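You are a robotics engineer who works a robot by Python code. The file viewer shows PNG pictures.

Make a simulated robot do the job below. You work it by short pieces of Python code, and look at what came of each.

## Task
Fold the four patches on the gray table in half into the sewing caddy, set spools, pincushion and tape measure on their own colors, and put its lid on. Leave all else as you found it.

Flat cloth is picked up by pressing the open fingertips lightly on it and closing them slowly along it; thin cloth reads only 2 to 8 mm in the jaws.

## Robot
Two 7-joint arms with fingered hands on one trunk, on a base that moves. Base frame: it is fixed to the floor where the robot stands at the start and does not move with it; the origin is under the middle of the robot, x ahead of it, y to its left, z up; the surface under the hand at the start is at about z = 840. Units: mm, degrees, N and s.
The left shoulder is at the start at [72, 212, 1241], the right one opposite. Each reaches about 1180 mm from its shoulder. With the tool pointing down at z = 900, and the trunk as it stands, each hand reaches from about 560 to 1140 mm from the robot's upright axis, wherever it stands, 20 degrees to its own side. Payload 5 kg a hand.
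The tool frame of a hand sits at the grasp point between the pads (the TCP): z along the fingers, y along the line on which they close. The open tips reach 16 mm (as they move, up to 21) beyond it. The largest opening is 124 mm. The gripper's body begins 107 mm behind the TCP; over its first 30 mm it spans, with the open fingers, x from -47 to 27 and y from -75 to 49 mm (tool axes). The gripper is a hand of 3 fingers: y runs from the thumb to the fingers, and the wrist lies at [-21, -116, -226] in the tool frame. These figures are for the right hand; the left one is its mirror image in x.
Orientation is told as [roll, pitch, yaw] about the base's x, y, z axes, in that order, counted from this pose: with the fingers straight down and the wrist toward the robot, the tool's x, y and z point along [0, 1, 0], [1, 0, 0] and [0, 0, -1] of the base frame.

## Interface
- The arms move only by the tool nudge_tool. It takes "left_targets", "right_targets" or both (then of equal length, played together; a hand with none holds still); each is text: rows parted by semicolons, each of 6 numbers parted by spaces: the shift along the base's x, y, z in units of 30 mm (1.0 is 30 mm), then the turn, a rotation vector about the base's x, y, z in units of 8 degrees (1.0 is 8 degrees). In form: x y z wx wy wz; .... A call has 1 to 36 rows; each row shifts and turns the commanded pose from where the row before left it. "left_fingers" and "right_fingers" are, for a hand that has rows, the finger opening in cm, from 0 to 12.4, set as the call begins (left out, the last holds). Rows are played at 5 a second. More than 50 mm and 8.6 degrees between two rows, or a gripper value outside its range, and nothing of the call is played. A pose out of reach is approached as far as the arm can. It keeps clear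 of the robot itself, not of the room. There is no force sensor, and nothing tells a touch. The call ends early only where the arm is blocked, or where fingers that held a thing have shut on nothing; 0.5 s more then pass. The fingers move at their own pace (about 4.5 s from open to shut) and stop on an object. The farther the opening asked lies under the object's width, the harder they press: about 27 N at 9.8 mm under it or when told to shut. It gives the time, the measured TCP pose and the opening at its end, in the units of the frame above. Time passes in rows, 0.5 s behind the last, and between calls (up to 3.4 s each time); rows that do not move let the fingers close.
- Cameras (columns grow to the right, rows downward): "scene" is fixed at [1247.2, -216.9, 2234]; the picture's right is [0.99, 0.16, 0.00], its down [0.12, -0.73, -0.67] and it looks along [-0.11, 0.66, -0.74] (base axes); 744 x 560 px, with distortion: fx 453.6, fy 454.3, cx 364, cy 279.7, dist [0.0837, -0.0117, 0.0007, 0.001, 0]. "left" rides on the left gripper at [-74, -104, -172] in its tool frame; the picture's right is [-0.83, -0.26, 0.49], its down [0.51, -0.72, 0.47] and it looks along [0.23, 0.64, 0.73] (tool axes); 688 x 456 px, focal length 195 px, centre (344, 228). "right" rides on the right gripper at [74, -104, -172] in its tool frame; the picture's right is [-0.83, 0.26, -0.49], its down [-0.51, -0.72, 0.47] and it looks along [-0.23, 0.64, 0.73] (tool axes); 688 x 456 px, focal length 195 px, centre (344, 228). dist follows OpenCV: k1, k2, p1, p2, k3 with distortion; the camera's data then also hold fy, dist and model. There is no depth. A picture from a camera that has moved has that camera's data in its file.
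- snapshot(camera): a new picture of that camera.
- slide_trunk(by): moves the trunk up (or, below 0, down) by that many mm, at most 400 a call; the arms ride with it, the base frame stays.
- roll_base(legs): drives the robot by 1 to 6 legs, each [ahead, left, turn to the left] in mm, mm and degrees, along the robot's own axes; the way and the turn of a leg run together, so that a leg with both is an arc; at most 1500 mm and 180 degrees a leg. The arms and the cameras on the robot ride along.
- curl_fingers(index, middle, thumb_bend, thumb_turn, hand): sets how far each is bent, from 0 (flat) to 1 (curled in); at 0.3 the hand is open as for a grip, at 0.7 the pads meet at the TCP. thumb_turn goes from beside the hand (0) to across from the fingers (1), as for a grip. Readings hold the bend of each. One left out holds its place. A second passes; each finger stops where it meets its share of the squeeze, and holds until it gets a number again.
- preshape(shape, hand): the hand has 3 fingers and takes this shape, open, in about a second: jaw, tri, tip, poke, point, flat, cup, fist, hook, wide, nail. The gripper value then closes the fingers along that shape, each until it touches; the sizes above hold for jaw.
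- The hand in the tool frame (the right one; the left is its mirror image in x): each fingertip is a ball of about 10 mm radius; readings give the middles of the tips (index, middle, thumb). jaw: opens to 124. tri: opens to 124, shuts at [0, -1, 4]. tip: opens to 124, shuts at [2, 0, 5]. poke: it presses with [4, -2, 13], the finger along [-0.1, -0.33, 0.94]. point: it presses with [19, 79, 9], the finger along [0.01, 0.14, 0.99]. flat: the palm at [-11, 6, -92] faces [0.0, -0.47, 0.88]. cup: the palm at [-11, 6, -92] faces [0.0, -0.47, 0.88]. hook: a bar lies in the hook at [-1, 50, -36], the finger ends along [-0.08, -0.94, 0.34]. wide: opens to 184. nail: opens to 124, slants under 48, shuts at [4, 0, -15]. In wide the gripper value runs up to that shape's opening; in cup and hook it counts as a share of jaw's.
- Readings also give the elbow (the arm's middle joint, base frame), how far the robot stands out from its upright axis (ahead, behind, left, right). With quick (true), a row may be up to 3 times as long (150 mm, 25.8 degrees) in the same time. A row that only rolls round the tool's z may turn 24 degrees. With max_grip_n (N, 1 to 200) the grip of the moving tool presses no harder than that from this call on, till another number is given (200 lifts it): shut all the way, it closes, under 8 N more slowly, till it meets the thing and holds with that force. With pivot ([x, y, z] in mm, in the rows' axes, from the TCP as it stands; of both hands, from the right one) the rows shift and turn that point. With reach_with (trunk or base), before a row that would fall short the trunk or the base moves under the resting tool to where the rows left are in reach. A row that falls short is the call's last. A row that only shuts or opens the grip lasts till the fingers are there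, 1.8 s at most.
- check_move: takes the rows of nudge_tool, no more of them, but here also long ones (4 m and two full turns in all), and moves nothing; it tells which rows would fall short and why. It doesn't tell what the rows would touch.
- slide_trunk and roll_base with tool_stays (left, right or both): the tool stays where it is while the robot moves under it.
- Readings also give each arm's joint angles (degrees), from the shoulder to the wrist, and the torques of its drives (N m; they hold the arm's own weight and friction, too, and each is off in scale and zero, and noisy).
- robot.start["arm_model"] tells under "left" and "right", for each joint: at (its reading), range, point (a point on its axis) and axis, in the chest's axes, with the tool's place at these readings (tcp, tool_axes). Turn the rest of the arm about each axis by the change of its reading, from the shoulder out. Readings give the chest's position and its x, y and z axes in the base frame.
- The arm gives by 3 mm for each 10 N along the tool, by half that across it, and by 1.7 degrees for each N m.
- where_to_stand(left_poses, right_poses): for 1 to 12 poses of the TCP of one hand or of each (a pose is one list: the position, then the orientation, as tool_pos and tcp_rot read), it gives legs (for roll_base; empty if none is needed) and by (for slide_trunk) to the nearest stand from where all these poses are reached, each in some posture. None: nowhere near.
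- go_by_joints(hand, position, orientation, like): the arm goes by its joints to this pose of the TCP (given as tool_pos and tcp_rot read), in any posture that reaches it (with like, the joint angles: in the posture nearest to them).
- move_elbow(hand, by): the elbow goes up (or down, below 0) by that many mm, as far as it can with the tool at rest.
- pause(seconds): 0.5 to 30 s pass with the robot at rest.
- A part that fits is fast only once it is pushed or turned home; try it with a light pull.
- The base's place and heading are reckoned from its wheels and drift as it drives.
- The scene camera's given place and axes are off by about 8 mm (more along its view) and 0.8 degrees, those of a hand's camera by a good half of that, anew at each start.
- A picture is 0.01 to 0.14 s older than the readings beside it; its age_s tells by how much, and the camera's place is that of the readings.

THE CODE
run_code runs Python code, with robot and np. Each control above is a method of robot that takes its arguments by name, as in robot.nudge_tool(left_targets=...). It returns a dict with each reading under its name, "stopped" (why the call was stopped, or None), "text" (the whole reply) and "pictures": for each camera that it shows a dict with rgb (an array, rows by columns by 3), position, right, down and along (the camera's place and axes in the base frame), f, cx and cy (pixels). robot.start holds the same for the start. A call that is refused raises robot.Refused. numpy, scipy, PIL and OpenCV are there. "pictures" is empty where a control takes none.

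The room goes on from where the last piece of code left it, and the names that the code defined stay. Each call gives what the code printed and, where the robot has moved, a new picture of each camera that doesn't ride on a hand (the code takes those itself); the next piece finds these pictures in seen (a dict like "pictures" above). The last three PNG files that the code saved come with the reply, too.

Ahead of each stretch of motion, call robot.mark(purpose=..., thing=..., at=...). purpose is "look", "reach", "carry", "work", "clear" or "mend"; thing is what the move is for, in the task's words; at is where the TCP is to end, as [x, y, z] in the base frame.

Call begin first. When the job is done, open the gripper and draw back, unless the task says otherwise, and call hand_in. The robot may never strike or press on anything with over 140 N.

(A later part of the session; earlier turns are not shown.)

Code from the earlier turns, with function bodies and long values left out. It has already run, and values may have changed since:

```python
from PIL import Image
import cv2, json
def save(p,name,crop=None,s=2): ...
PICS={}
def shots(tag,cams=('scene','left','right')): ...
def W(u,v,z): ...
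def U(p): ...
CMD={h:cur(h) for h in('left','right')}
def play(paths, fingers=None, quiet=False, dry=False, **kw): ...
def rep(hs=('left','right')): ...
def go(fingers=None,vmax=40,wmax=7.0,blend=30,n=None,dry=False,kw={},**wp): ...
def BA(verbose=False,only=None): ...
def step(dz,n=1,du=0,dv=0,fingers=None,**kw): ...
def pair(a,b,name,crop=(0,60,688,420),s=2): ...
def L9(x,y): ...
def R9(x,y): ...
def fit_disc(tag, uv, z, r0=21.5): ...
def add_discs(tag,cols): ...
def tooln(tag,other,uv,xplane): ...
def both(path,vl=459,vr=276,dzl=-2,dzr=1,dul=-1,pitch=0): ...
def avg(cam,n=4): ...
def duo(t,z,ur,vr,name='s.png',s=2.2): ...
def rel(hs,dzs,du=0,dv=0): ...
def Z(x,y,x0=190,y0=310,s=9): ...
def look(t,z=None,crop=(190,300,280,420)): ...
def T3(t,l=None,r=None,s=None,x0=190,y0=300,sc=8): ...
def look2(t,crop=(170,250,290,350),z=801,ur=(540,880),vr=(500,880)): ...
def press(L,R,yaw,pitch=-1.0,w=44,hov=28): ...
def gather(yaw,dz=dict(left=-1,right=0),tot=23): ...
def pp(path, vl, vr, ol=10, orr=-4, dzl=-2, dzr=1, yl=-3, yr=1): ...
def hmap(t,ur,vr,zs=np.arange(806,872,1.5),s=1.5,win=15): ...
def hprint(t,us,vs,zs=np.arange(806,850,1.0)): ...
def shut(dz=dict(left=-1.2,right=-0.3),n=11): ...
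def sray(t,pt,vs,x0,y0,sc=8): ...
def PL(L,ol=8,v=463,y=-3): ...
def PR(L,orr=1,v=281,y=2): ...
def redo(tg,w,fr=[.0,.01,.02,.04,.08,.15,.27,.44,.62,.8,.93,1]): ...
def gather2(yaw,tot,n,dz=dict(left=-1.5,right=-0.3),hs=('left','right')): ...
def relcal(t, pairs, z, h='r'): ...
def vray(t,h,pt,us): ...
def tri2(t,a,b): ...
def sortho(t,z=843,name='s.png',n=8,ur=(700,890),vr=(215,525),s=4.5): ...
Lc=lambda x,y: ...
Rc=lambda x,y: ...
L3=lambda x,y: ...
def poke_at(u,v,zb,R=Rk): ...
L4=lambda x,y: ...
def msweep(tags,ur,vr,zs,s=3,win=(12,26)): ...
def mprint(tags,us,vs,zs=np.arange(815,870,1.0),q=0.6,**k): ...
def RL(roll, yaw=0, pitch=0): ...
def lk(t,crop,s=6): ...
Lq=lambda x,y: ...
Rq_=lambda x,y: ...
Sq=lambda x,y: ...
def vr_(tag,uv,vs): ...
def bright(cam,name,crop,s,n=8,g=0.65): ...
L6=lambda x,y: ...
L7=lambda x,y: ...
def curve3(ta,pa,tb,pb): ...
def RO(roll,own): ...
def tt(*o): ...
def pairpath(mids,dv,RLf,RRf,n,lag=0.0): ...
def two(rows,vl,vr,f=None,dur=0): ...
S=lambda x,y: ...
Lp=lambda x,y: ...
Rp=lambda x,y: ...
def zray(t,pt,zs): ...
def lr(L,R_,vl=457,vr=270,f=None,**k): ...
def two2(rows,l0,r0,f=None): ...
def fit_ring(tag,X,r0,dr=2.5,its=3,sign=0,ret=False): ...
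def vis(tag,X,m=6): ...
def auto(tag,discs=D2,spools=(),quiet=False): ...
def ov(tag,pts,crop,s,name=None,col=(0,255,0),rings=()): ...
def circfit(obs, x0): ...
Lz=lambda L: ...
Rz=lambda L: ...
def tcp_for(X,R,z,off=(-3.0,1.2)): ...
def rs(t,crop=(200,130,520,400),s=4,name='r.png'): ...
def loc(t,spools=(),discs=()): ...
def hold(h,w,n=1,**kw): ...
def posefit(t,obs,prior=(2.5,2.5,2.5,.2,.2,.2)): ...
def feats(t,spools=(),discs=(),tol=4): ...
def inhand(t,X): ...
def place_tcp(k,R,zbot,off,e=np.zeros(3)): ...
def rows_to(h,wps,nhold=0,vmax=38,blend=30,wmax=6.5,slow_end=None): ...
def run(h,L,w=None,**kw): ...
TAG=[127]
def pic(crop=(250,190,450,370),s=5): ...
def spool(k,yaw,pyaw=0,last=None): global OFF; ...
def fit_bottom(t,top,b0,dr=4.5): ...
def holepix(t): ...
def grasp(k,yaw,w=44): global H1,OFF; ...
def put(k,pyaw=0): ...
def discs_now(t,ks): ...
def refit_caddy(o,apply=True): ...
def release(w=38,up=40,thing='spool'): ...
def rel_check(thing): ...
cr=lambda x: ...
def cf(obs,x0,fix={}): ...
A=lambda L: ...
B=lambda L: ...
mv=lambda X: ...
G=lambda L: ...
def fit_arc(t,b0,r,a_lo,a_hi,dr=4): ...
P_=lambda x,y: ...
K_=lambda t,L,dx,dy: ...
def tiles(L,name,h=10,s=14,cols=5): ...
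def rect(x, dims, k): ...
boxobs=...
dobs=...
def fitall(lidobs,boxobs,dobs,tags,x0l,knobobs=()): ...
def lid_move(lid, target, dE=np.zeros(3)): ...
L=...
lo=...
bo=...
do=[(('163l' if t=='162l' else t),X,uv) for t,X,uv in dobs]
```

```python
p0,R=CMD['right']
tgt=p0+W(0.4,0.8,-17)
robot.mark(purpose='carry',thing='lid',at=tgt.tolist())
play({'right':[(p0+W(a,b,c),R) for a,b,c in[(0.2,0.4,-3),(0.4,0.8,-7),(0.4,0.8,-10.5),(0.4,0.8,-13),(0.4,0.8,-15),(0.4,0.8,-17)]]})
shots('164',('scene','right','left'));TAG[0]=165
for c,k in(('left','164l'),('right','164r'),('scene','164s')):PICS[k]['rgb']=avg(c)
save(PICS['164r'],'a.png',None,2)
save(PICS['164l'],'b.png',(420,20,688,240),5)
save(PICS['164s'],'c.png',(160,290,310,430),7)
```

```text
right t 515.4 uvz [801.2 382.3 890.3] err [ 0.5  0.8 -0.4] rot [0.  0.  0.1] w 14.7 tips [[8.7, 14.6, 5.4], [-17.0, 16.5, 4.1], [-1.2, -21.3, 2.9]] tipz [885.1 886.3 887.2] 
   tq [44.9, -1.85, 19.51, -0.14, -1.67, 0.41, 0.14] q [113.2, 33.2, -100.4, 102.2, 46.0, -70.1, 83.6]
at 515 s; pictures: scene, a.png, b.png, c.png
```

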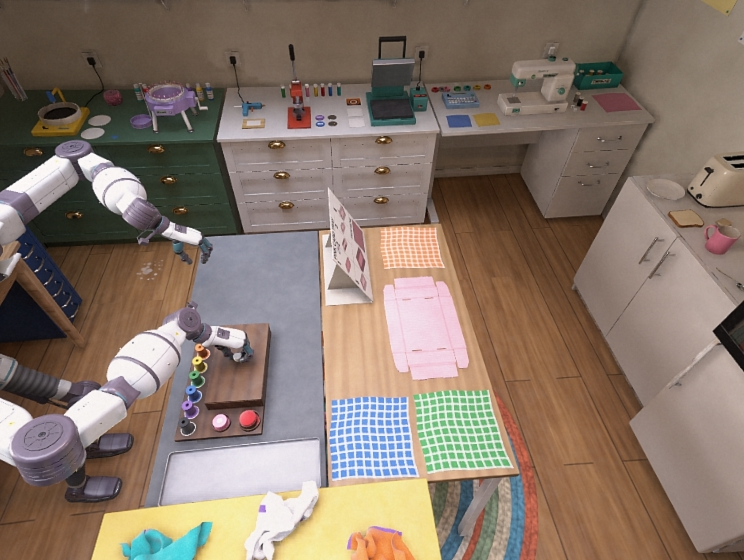

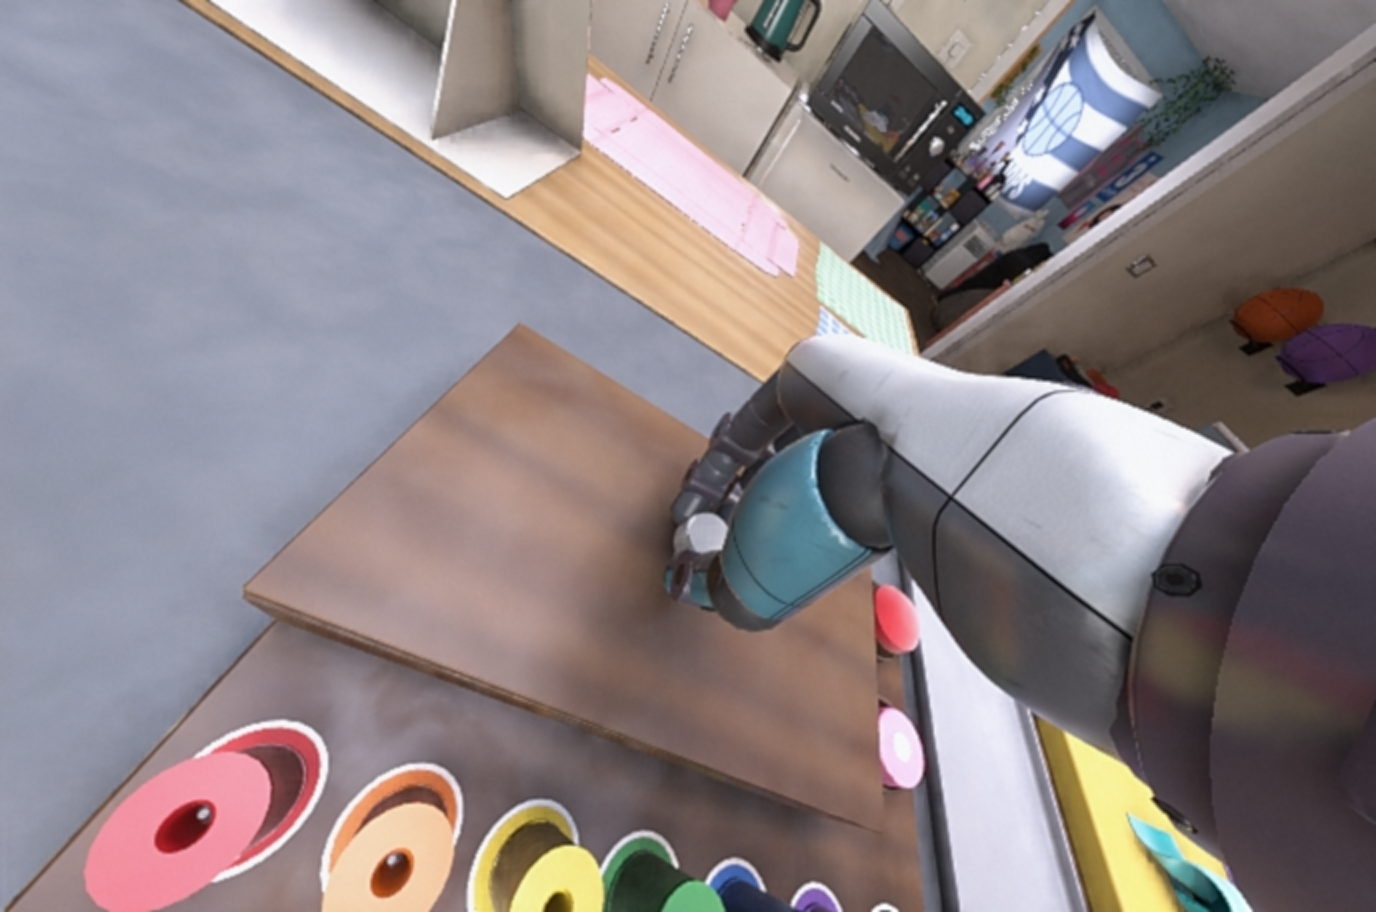

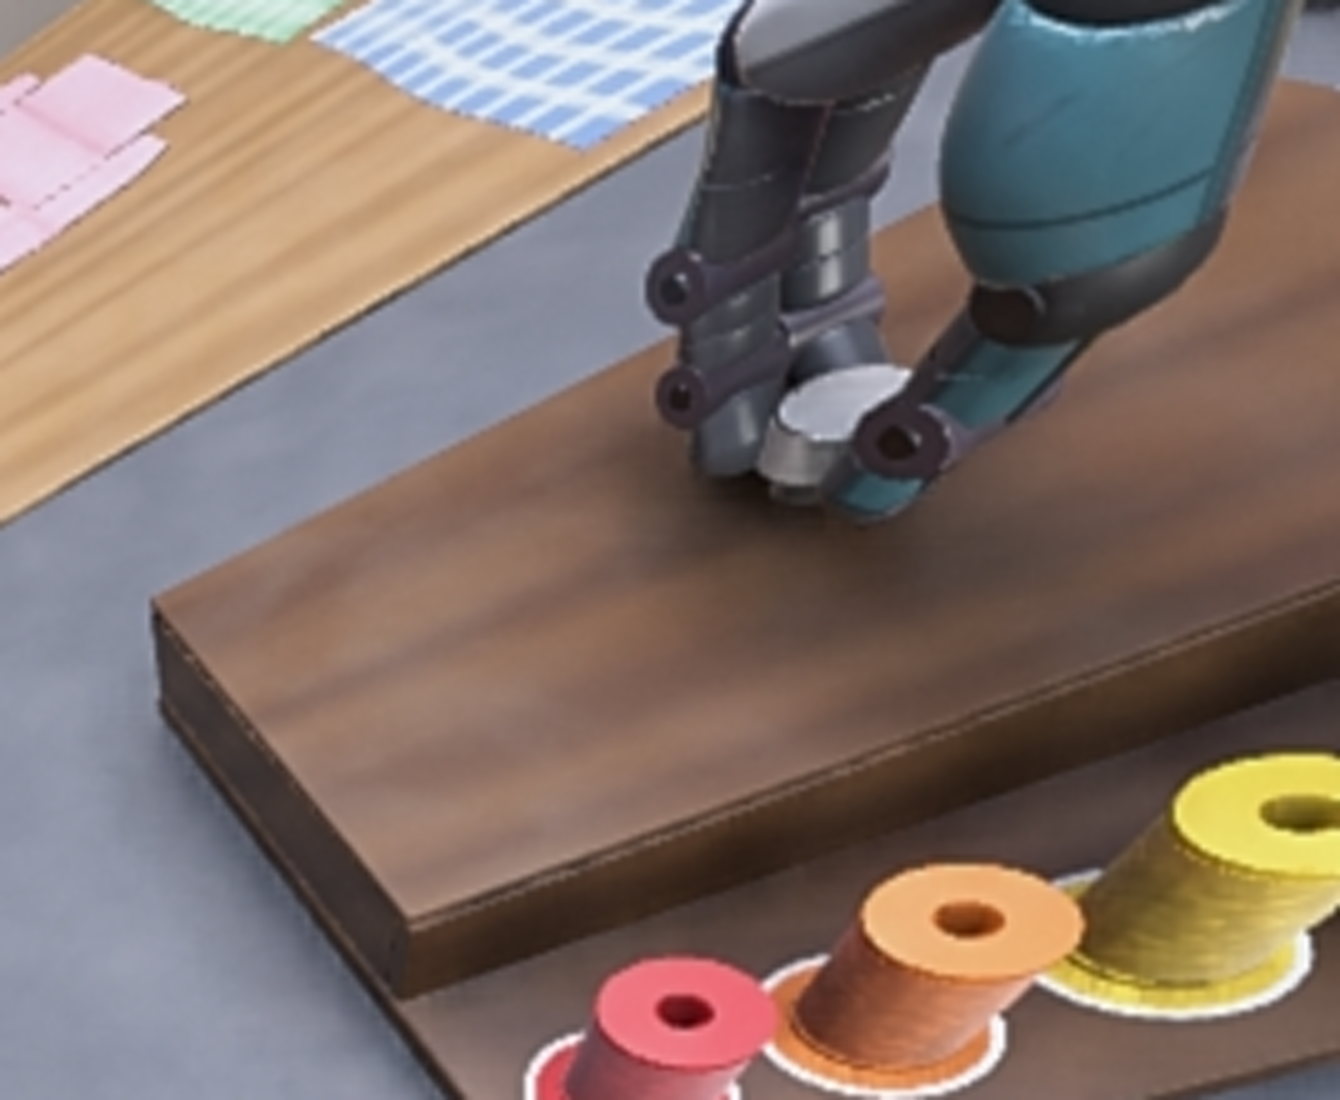

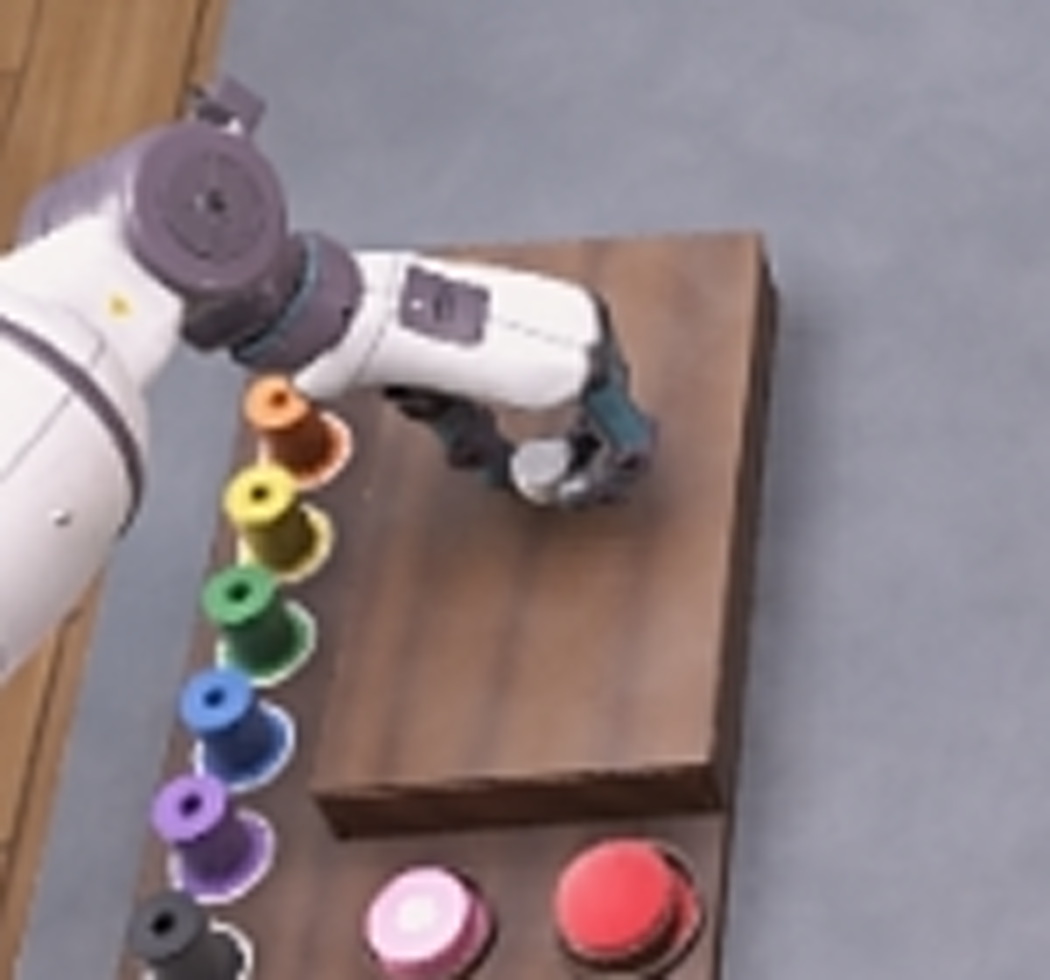

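```python
p0,R=CMD['right']
tgt=p0+W(-0.4,0,-6)
robot.mark(purpose='work',thing='lid',at=tgt.tolist())
play({'right':[(p0+W(a,b,c),R) for a,b,c in[(-0.2,0,-2),(-0.4,0,-4),(-0.4,0,-6)]]})
shots('165',('scene','right','left'));TAG[0]=166
for c,k in(('left','165l'),('right','165r'),('scene','165s')):PICS[k]['rgb']=avg(c)
save(PICS['165r'],'a.png',(100,130,480,456),3)
save(PICS['165l'],'b.png',(420,20,688,240),5)
save(PICS['165s'],'c.png',(160,290,310,430),7)
```

```text
right t 516.3 uvz [800.7 382.3 889.3] err [0.4 0.8 4.6] rot [ 0.2 -0.   0.1] w 15.0 tips [[8.9, 13.4, 5.0], [-17.0, 16.5, 4.1], [0.0, -21.1, 3.4]] tipz [884.5 885.3 885.6] 
   tq [37.98, -0.9, 14.32, -0.25, -0.67, 0.07, -0.09] q [112.9, 33.3, -100.3, 102.2, 45.6, -70.0, 83.7]
at 516 s; pictures: scene, a.png, b.png, c.png
```

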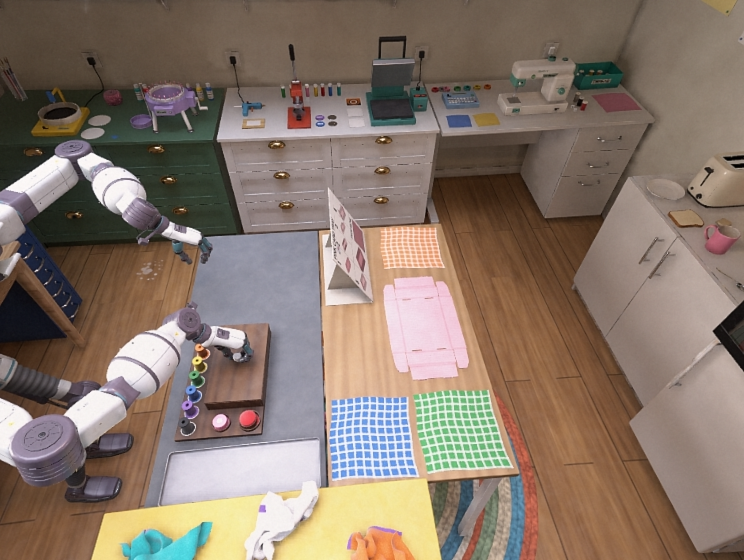

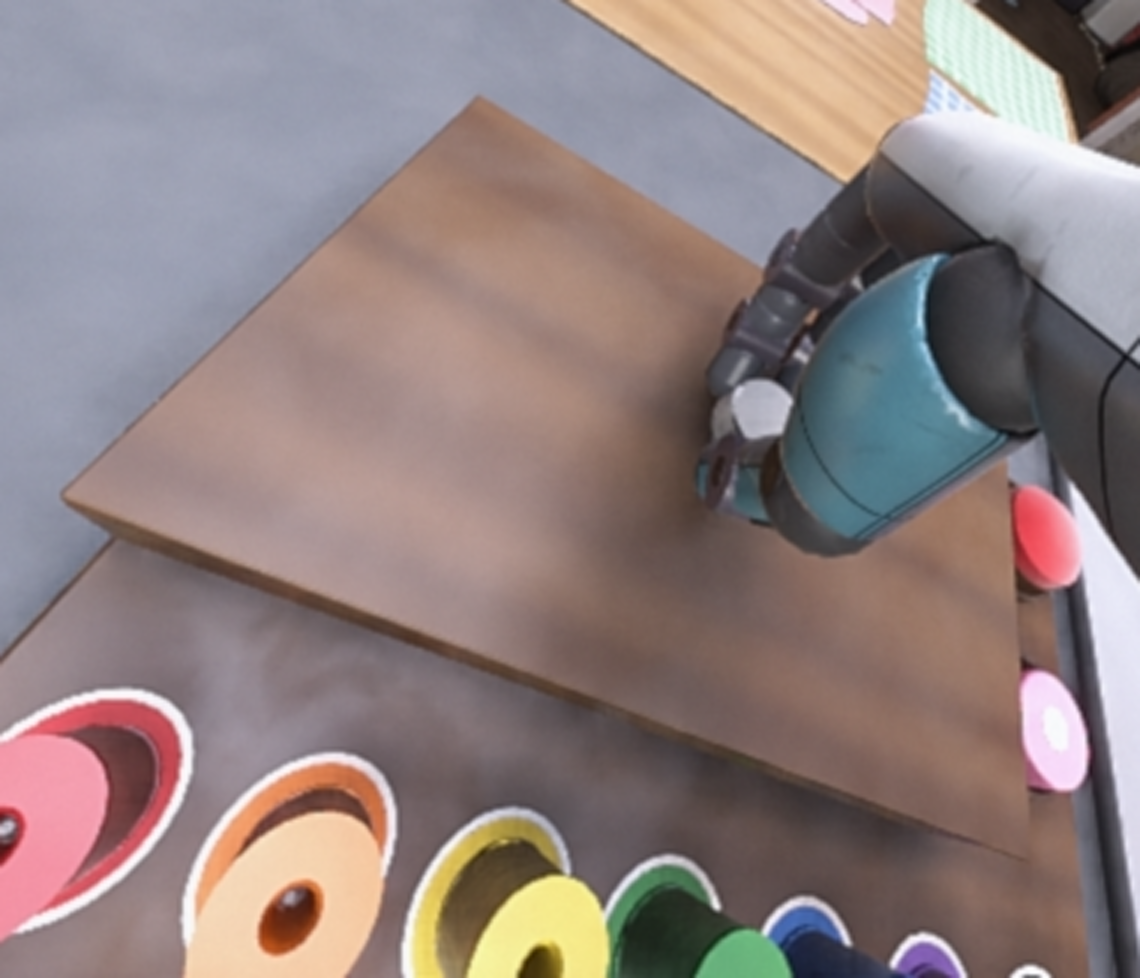

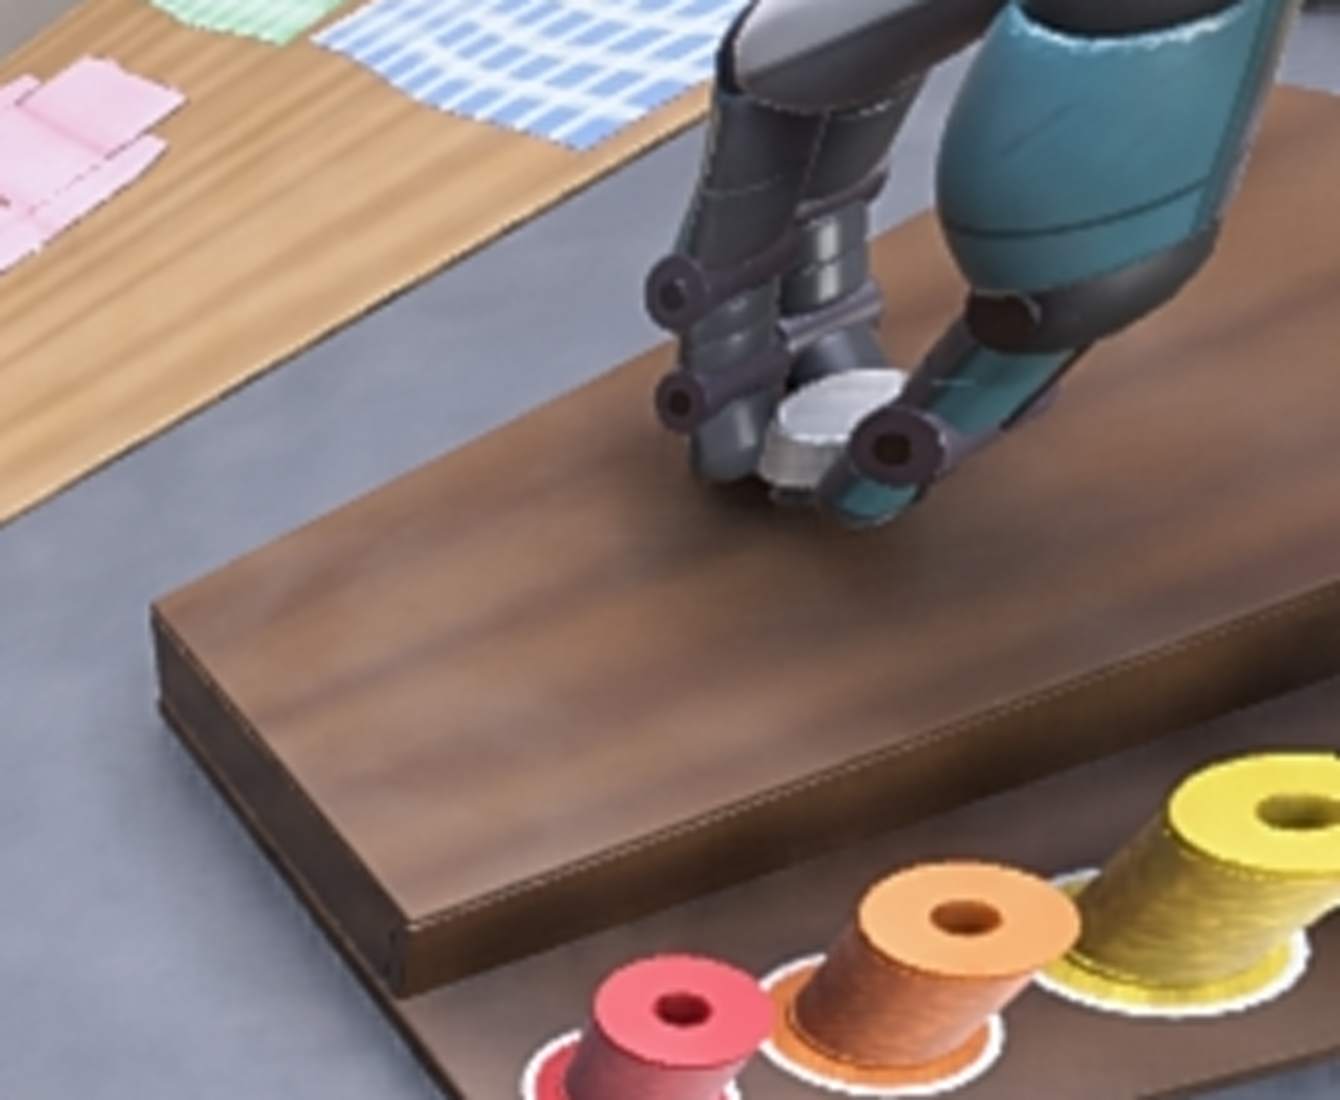

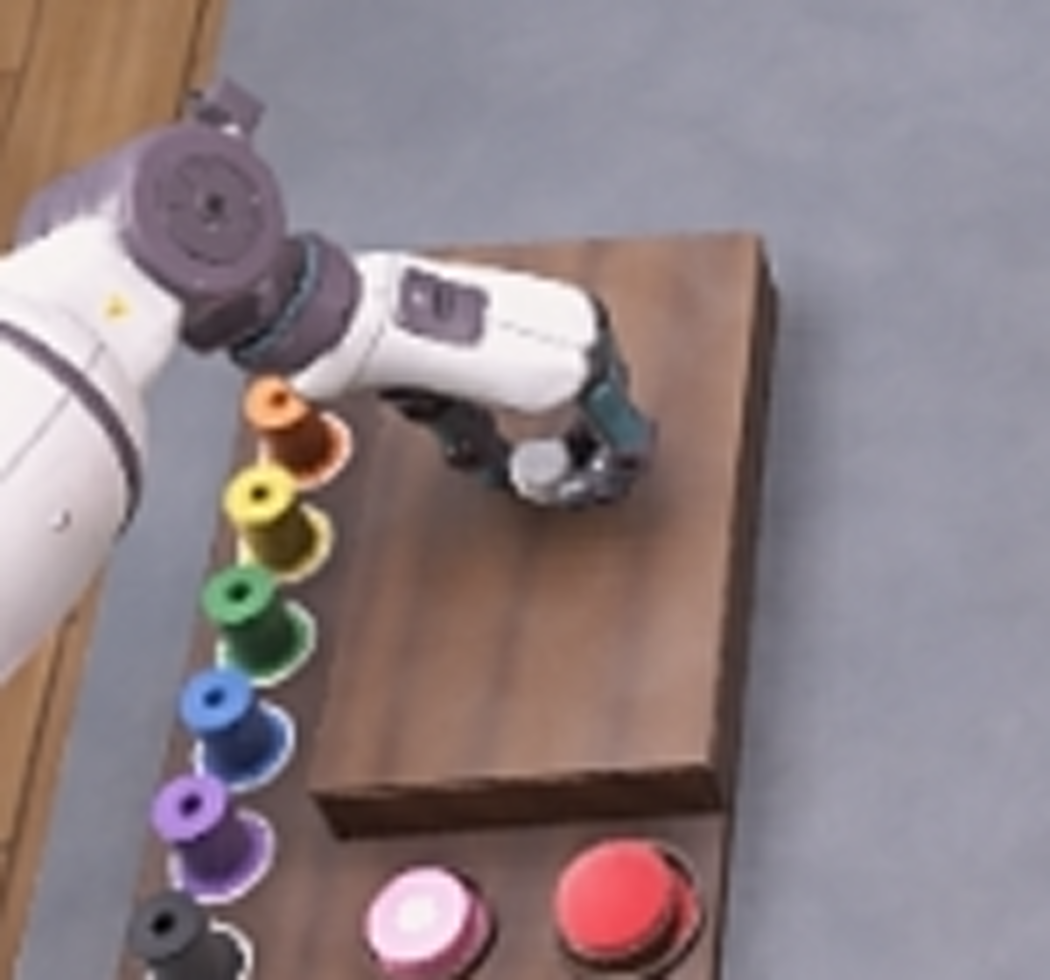

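```python
def zoom(tag,crop,s):
    im=np.asarray(PICS[tag]['rgb']).astype(np.float32)[crop[1]:crop[3],crop[0]:crop[2]]
    im=(255*np.clip(im/170,0,1)**0.7).astype(np.uint8)
    return cv2.resize(im,None,fx=s,fy=s,interpolation=cv2.INTER_CUBIC)
PICS['165l']['rgb']=avg('left',10)
Image.fromarray(np.hstack([zoom(t,(485,180,535,228),9) for t in('163l','164l','165l')])).save('a.png')
Image.fromarray(np.hstack([zoom(t,(440,125,480,180),11) for t in('163l','164l','165l')])).save('b.png')
Image.fromarray(np.hstack([zoom(t,(638,115,688,175),9) for t in('163l','164l','165l')])).save('c.png')
```

```text
at 516 s; pictures: a.png, b.png, c.png
```

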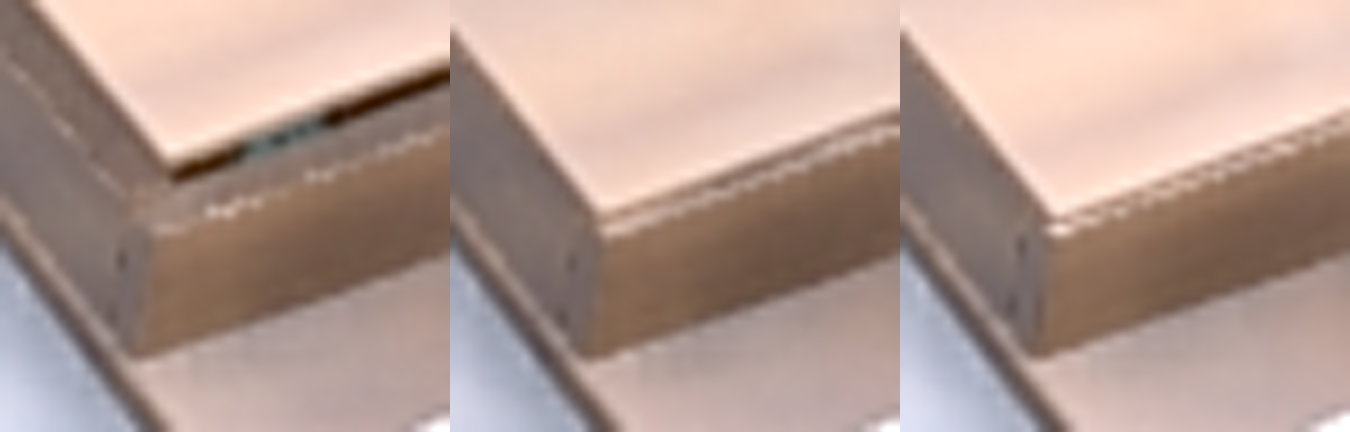

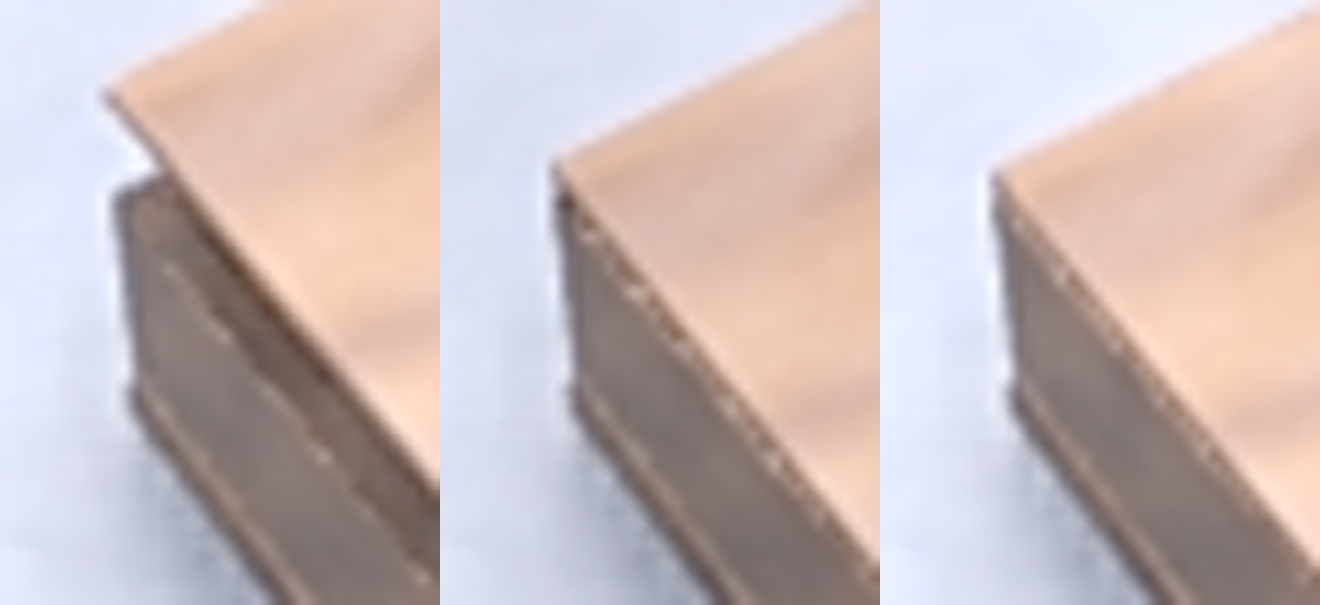

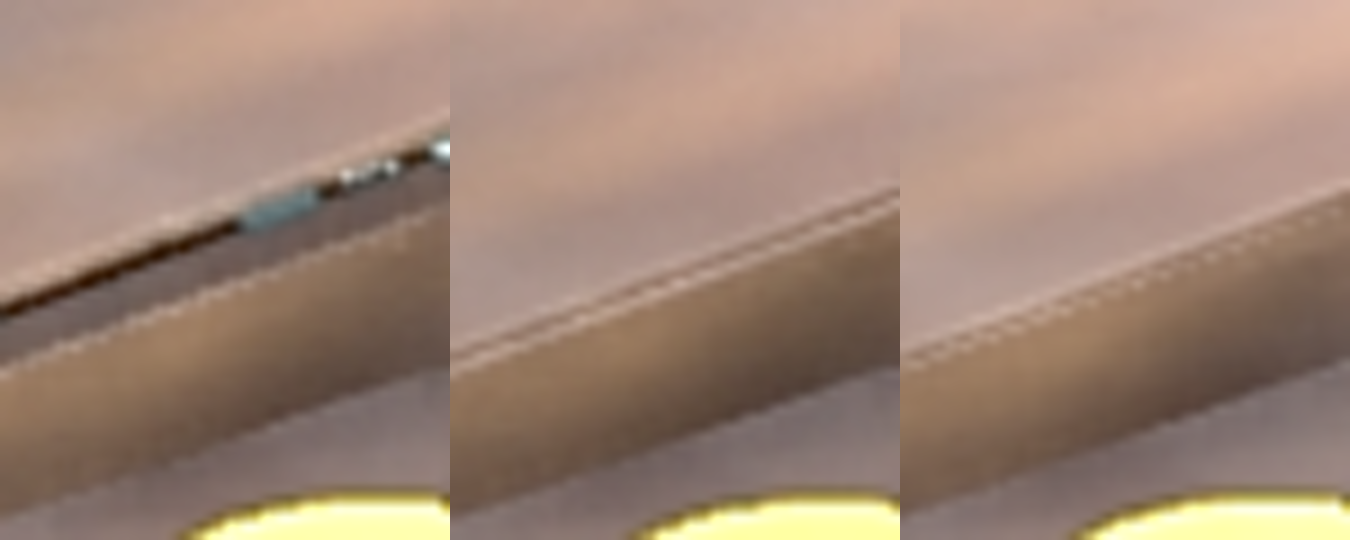

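```python
p0,R=CMD['right'];pc=p0+W(0,0,4.6)
end=W(670,330,1020)
robot.mark(purpose='clear',thing='lid',at=end.tolist())
first=[(p0+W(a,0,c),R) for a,c in[(0,2.5),(-0.5,4.2),(-1,4.6),(-1.5,5),(-2,7)]]
sv=CMD['right'];CMD['right']=first[-1]
rest=rows_to('right',[(pc+W(-2,0,70),R),(end,R)],vmax=34,blend=35)
CMD['right']=sv
L=first+rest
print(len(L));print(np.round([U(p) for p,_ in L],1))
run('right',L,60,max_grip_n=1.5)
shots('166',('scene','right','left'));TAG[0]=167
for c,k in(('left','166l'),('right','166r'),('scene','166s')):PICS[k]['rgb']=avg(c,6)
save(PICS['166r'],'a.png',None,2)
save(PICS['166l'],'b.png',(420,20,688,280),4)
save(PICS['166s'],'c.png',(160,300,310,450),7)
```

```text
13
[[ 800.3  381.5  887.2]
 [ 799.8  381.5  888.9]
 [ 799.3  381.5  889.3]
 [ 798.8  381.5  889.7]
 [ 798.3  381.5  891.7]
 [ 798.3  381.5  902.6]
 [ 797.7  381.2  935. ]
 [ 785.6  376.4  961.5]
 [ 759.2  365.8  977.8]
 [ 729.4  353.9  991.9]
 [ 699.7  341.9 1005.9]
 [ 677.4  333.  1016.5]
 [ 670.   330.  1020. ]]
right t 519.4 uvz [ 670.4  330.7 1019.8] err [ 0.4  0.7 -0.2] rot [-0.  -0.2  0.1] w 58.4 tips [[8.5, 38.6, 4.0], [-15.7, 40.2, 5.3], [0.0, -40.9, 4.1]] tipz [1016.4 1015.  1015.1] 
   tq [35.46, -3.14, 16.72, -2.37, -1.37, 0.13, -0.03] q [123.0, 45.8, -96.3, 126.2, 54.3, -82.2, 87.2]
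at 519 s; pictures: scene, a.png, b.png, c.png
```

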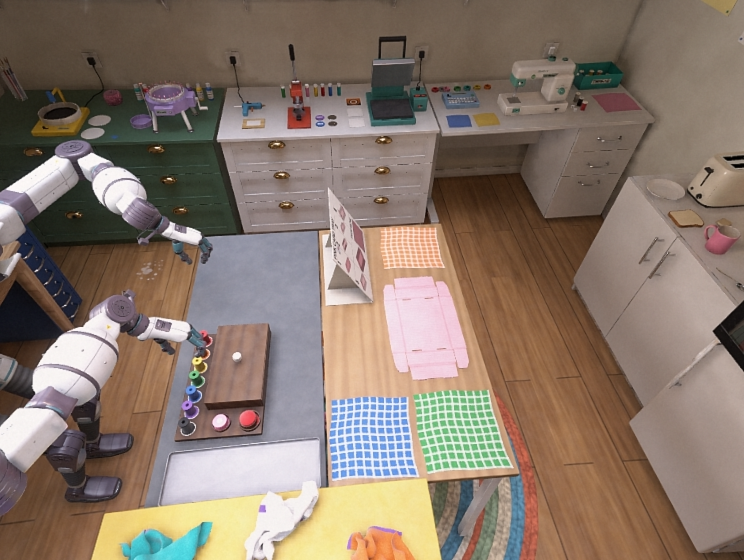

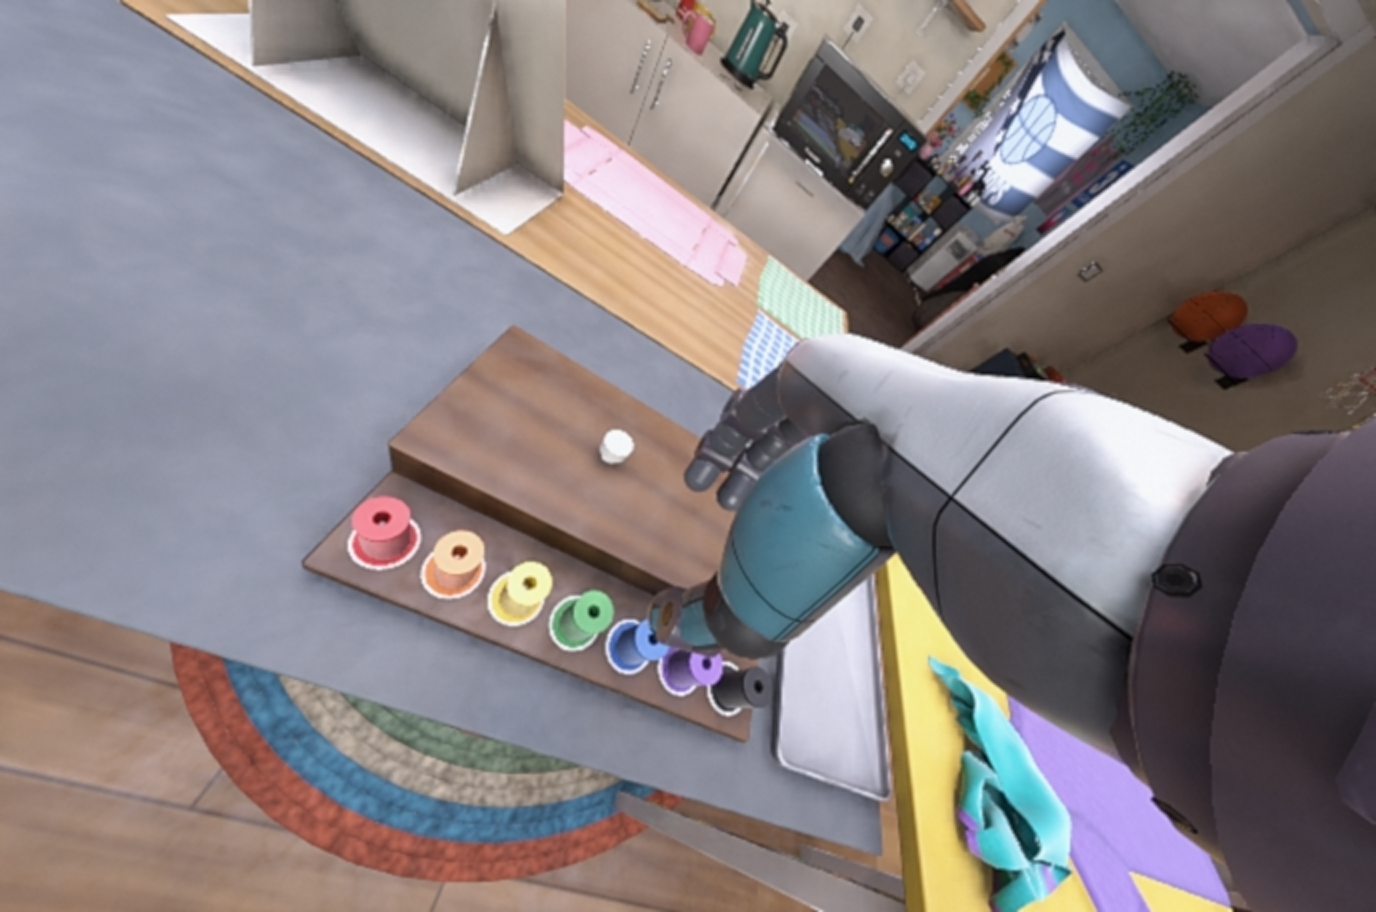

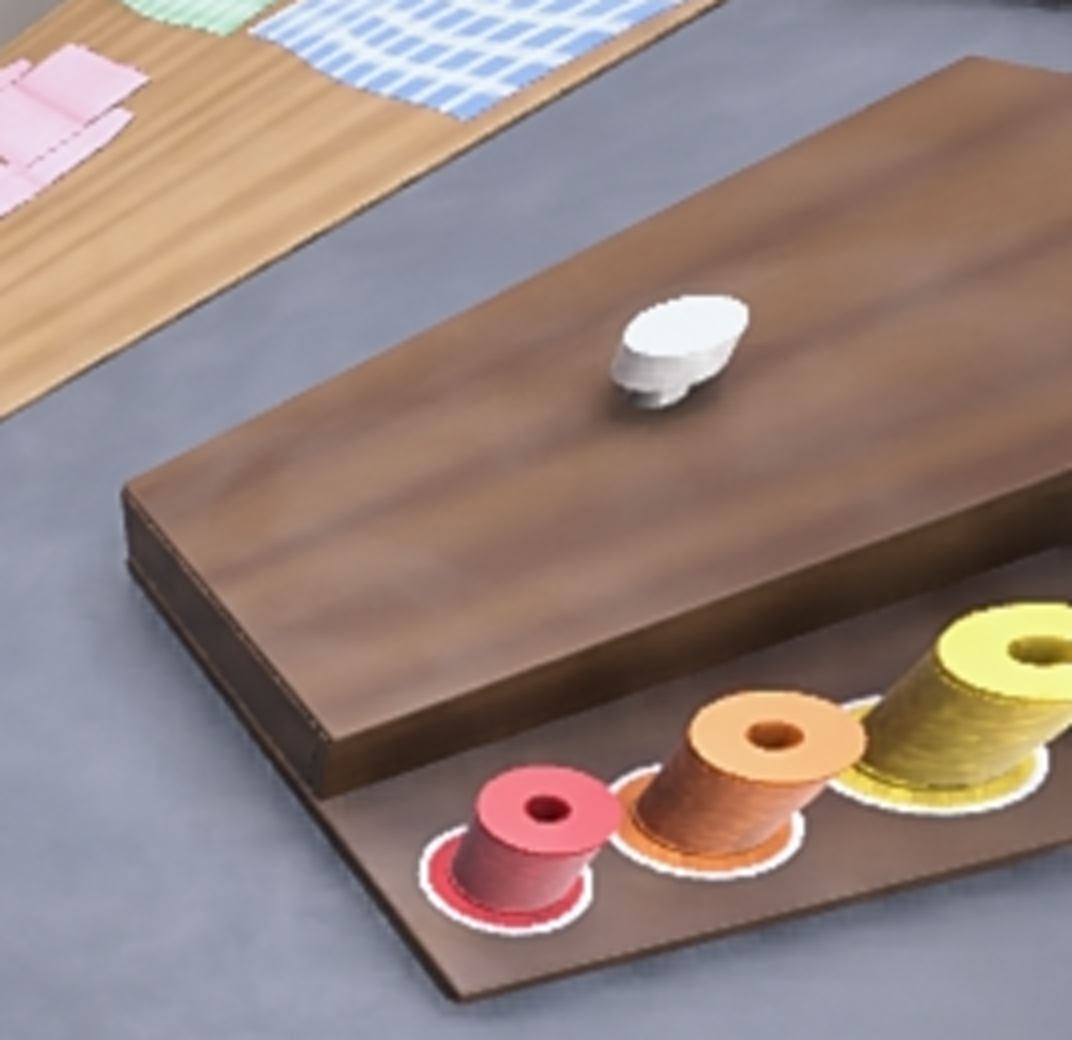

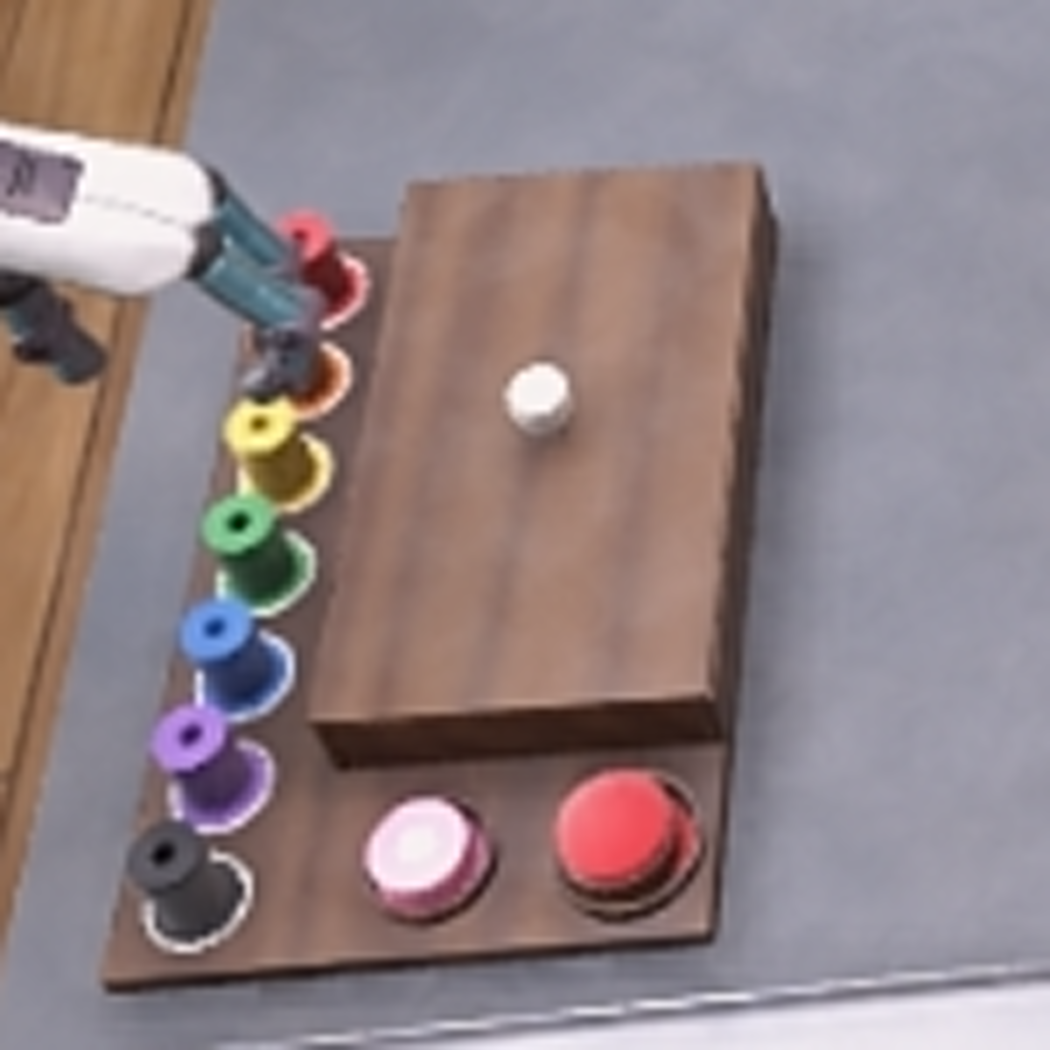

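```python
s0=np.asarray(robot.start['pictures']['scene']['rgb']).astype(np.float32);s1=np.asarray(PICS['166s']['rgb']).astype(np.float32)
Image.fromarray(np.hstack([s0,s1]).astype(np.uint8)).save('a.png')
cr=(130,180,530,560)
Image.fromarray(cv2.resize((0.5*s0+0.5*s1)[cr[1]:cr[3],cr[0]:cr[2]].astype(np.uint8),None,fx=3,fy=3,interpolation=cv2.INTER_CUBIC)).save('b.png')
Image.fromarray(np.vstack([np.hstack([zoom(t,(485,180,535,228),11) for t in('165l','166l')]),np.hstack([zoom(t,(440,125,490,173),11) for t in('165l','166l')])])).save('c.png')
rep()
```

```text
left t 519.4 uvz [640.3 739.  999.6] err [ 0.3 -1.  -0.4] rot [0.2 0.1 0.1] w 28.0 tips [[-7.5, 23.5, 5.2], [15.4, 24.7, 4.4], [0.6, -24.8, 3.7]] tipz [994.4 995.3 995.9] 
   tq [25.29, 2.56, 12.03, 2.08, -0.94, 0.05, 0.11] q [108.3, 75.3, -82.5, 129.5, 54.2, -74.2, 66.3]
right t 519.4 uvz [ 670.4  330.7 1019.8] err [ 0.4  0.7 -0.2] rot [-0.  -0.2  0.1] w 58.4 tips [[8.5, 38.6, 4.0], [-15.7, 40.2, 5.3], [0.0, -40.9, 4.1]] tipz [1016.4 1015.  1015.1] 
   tq [35.46, -3.14, 16.72, -2.37, -1.37, 0.13, -0.03] q [123.0, 45.8, -96.3, 126.2, 54.3, -82.2, 87.2]
at 519 s; pictures: a.png, b.png, c.png
```

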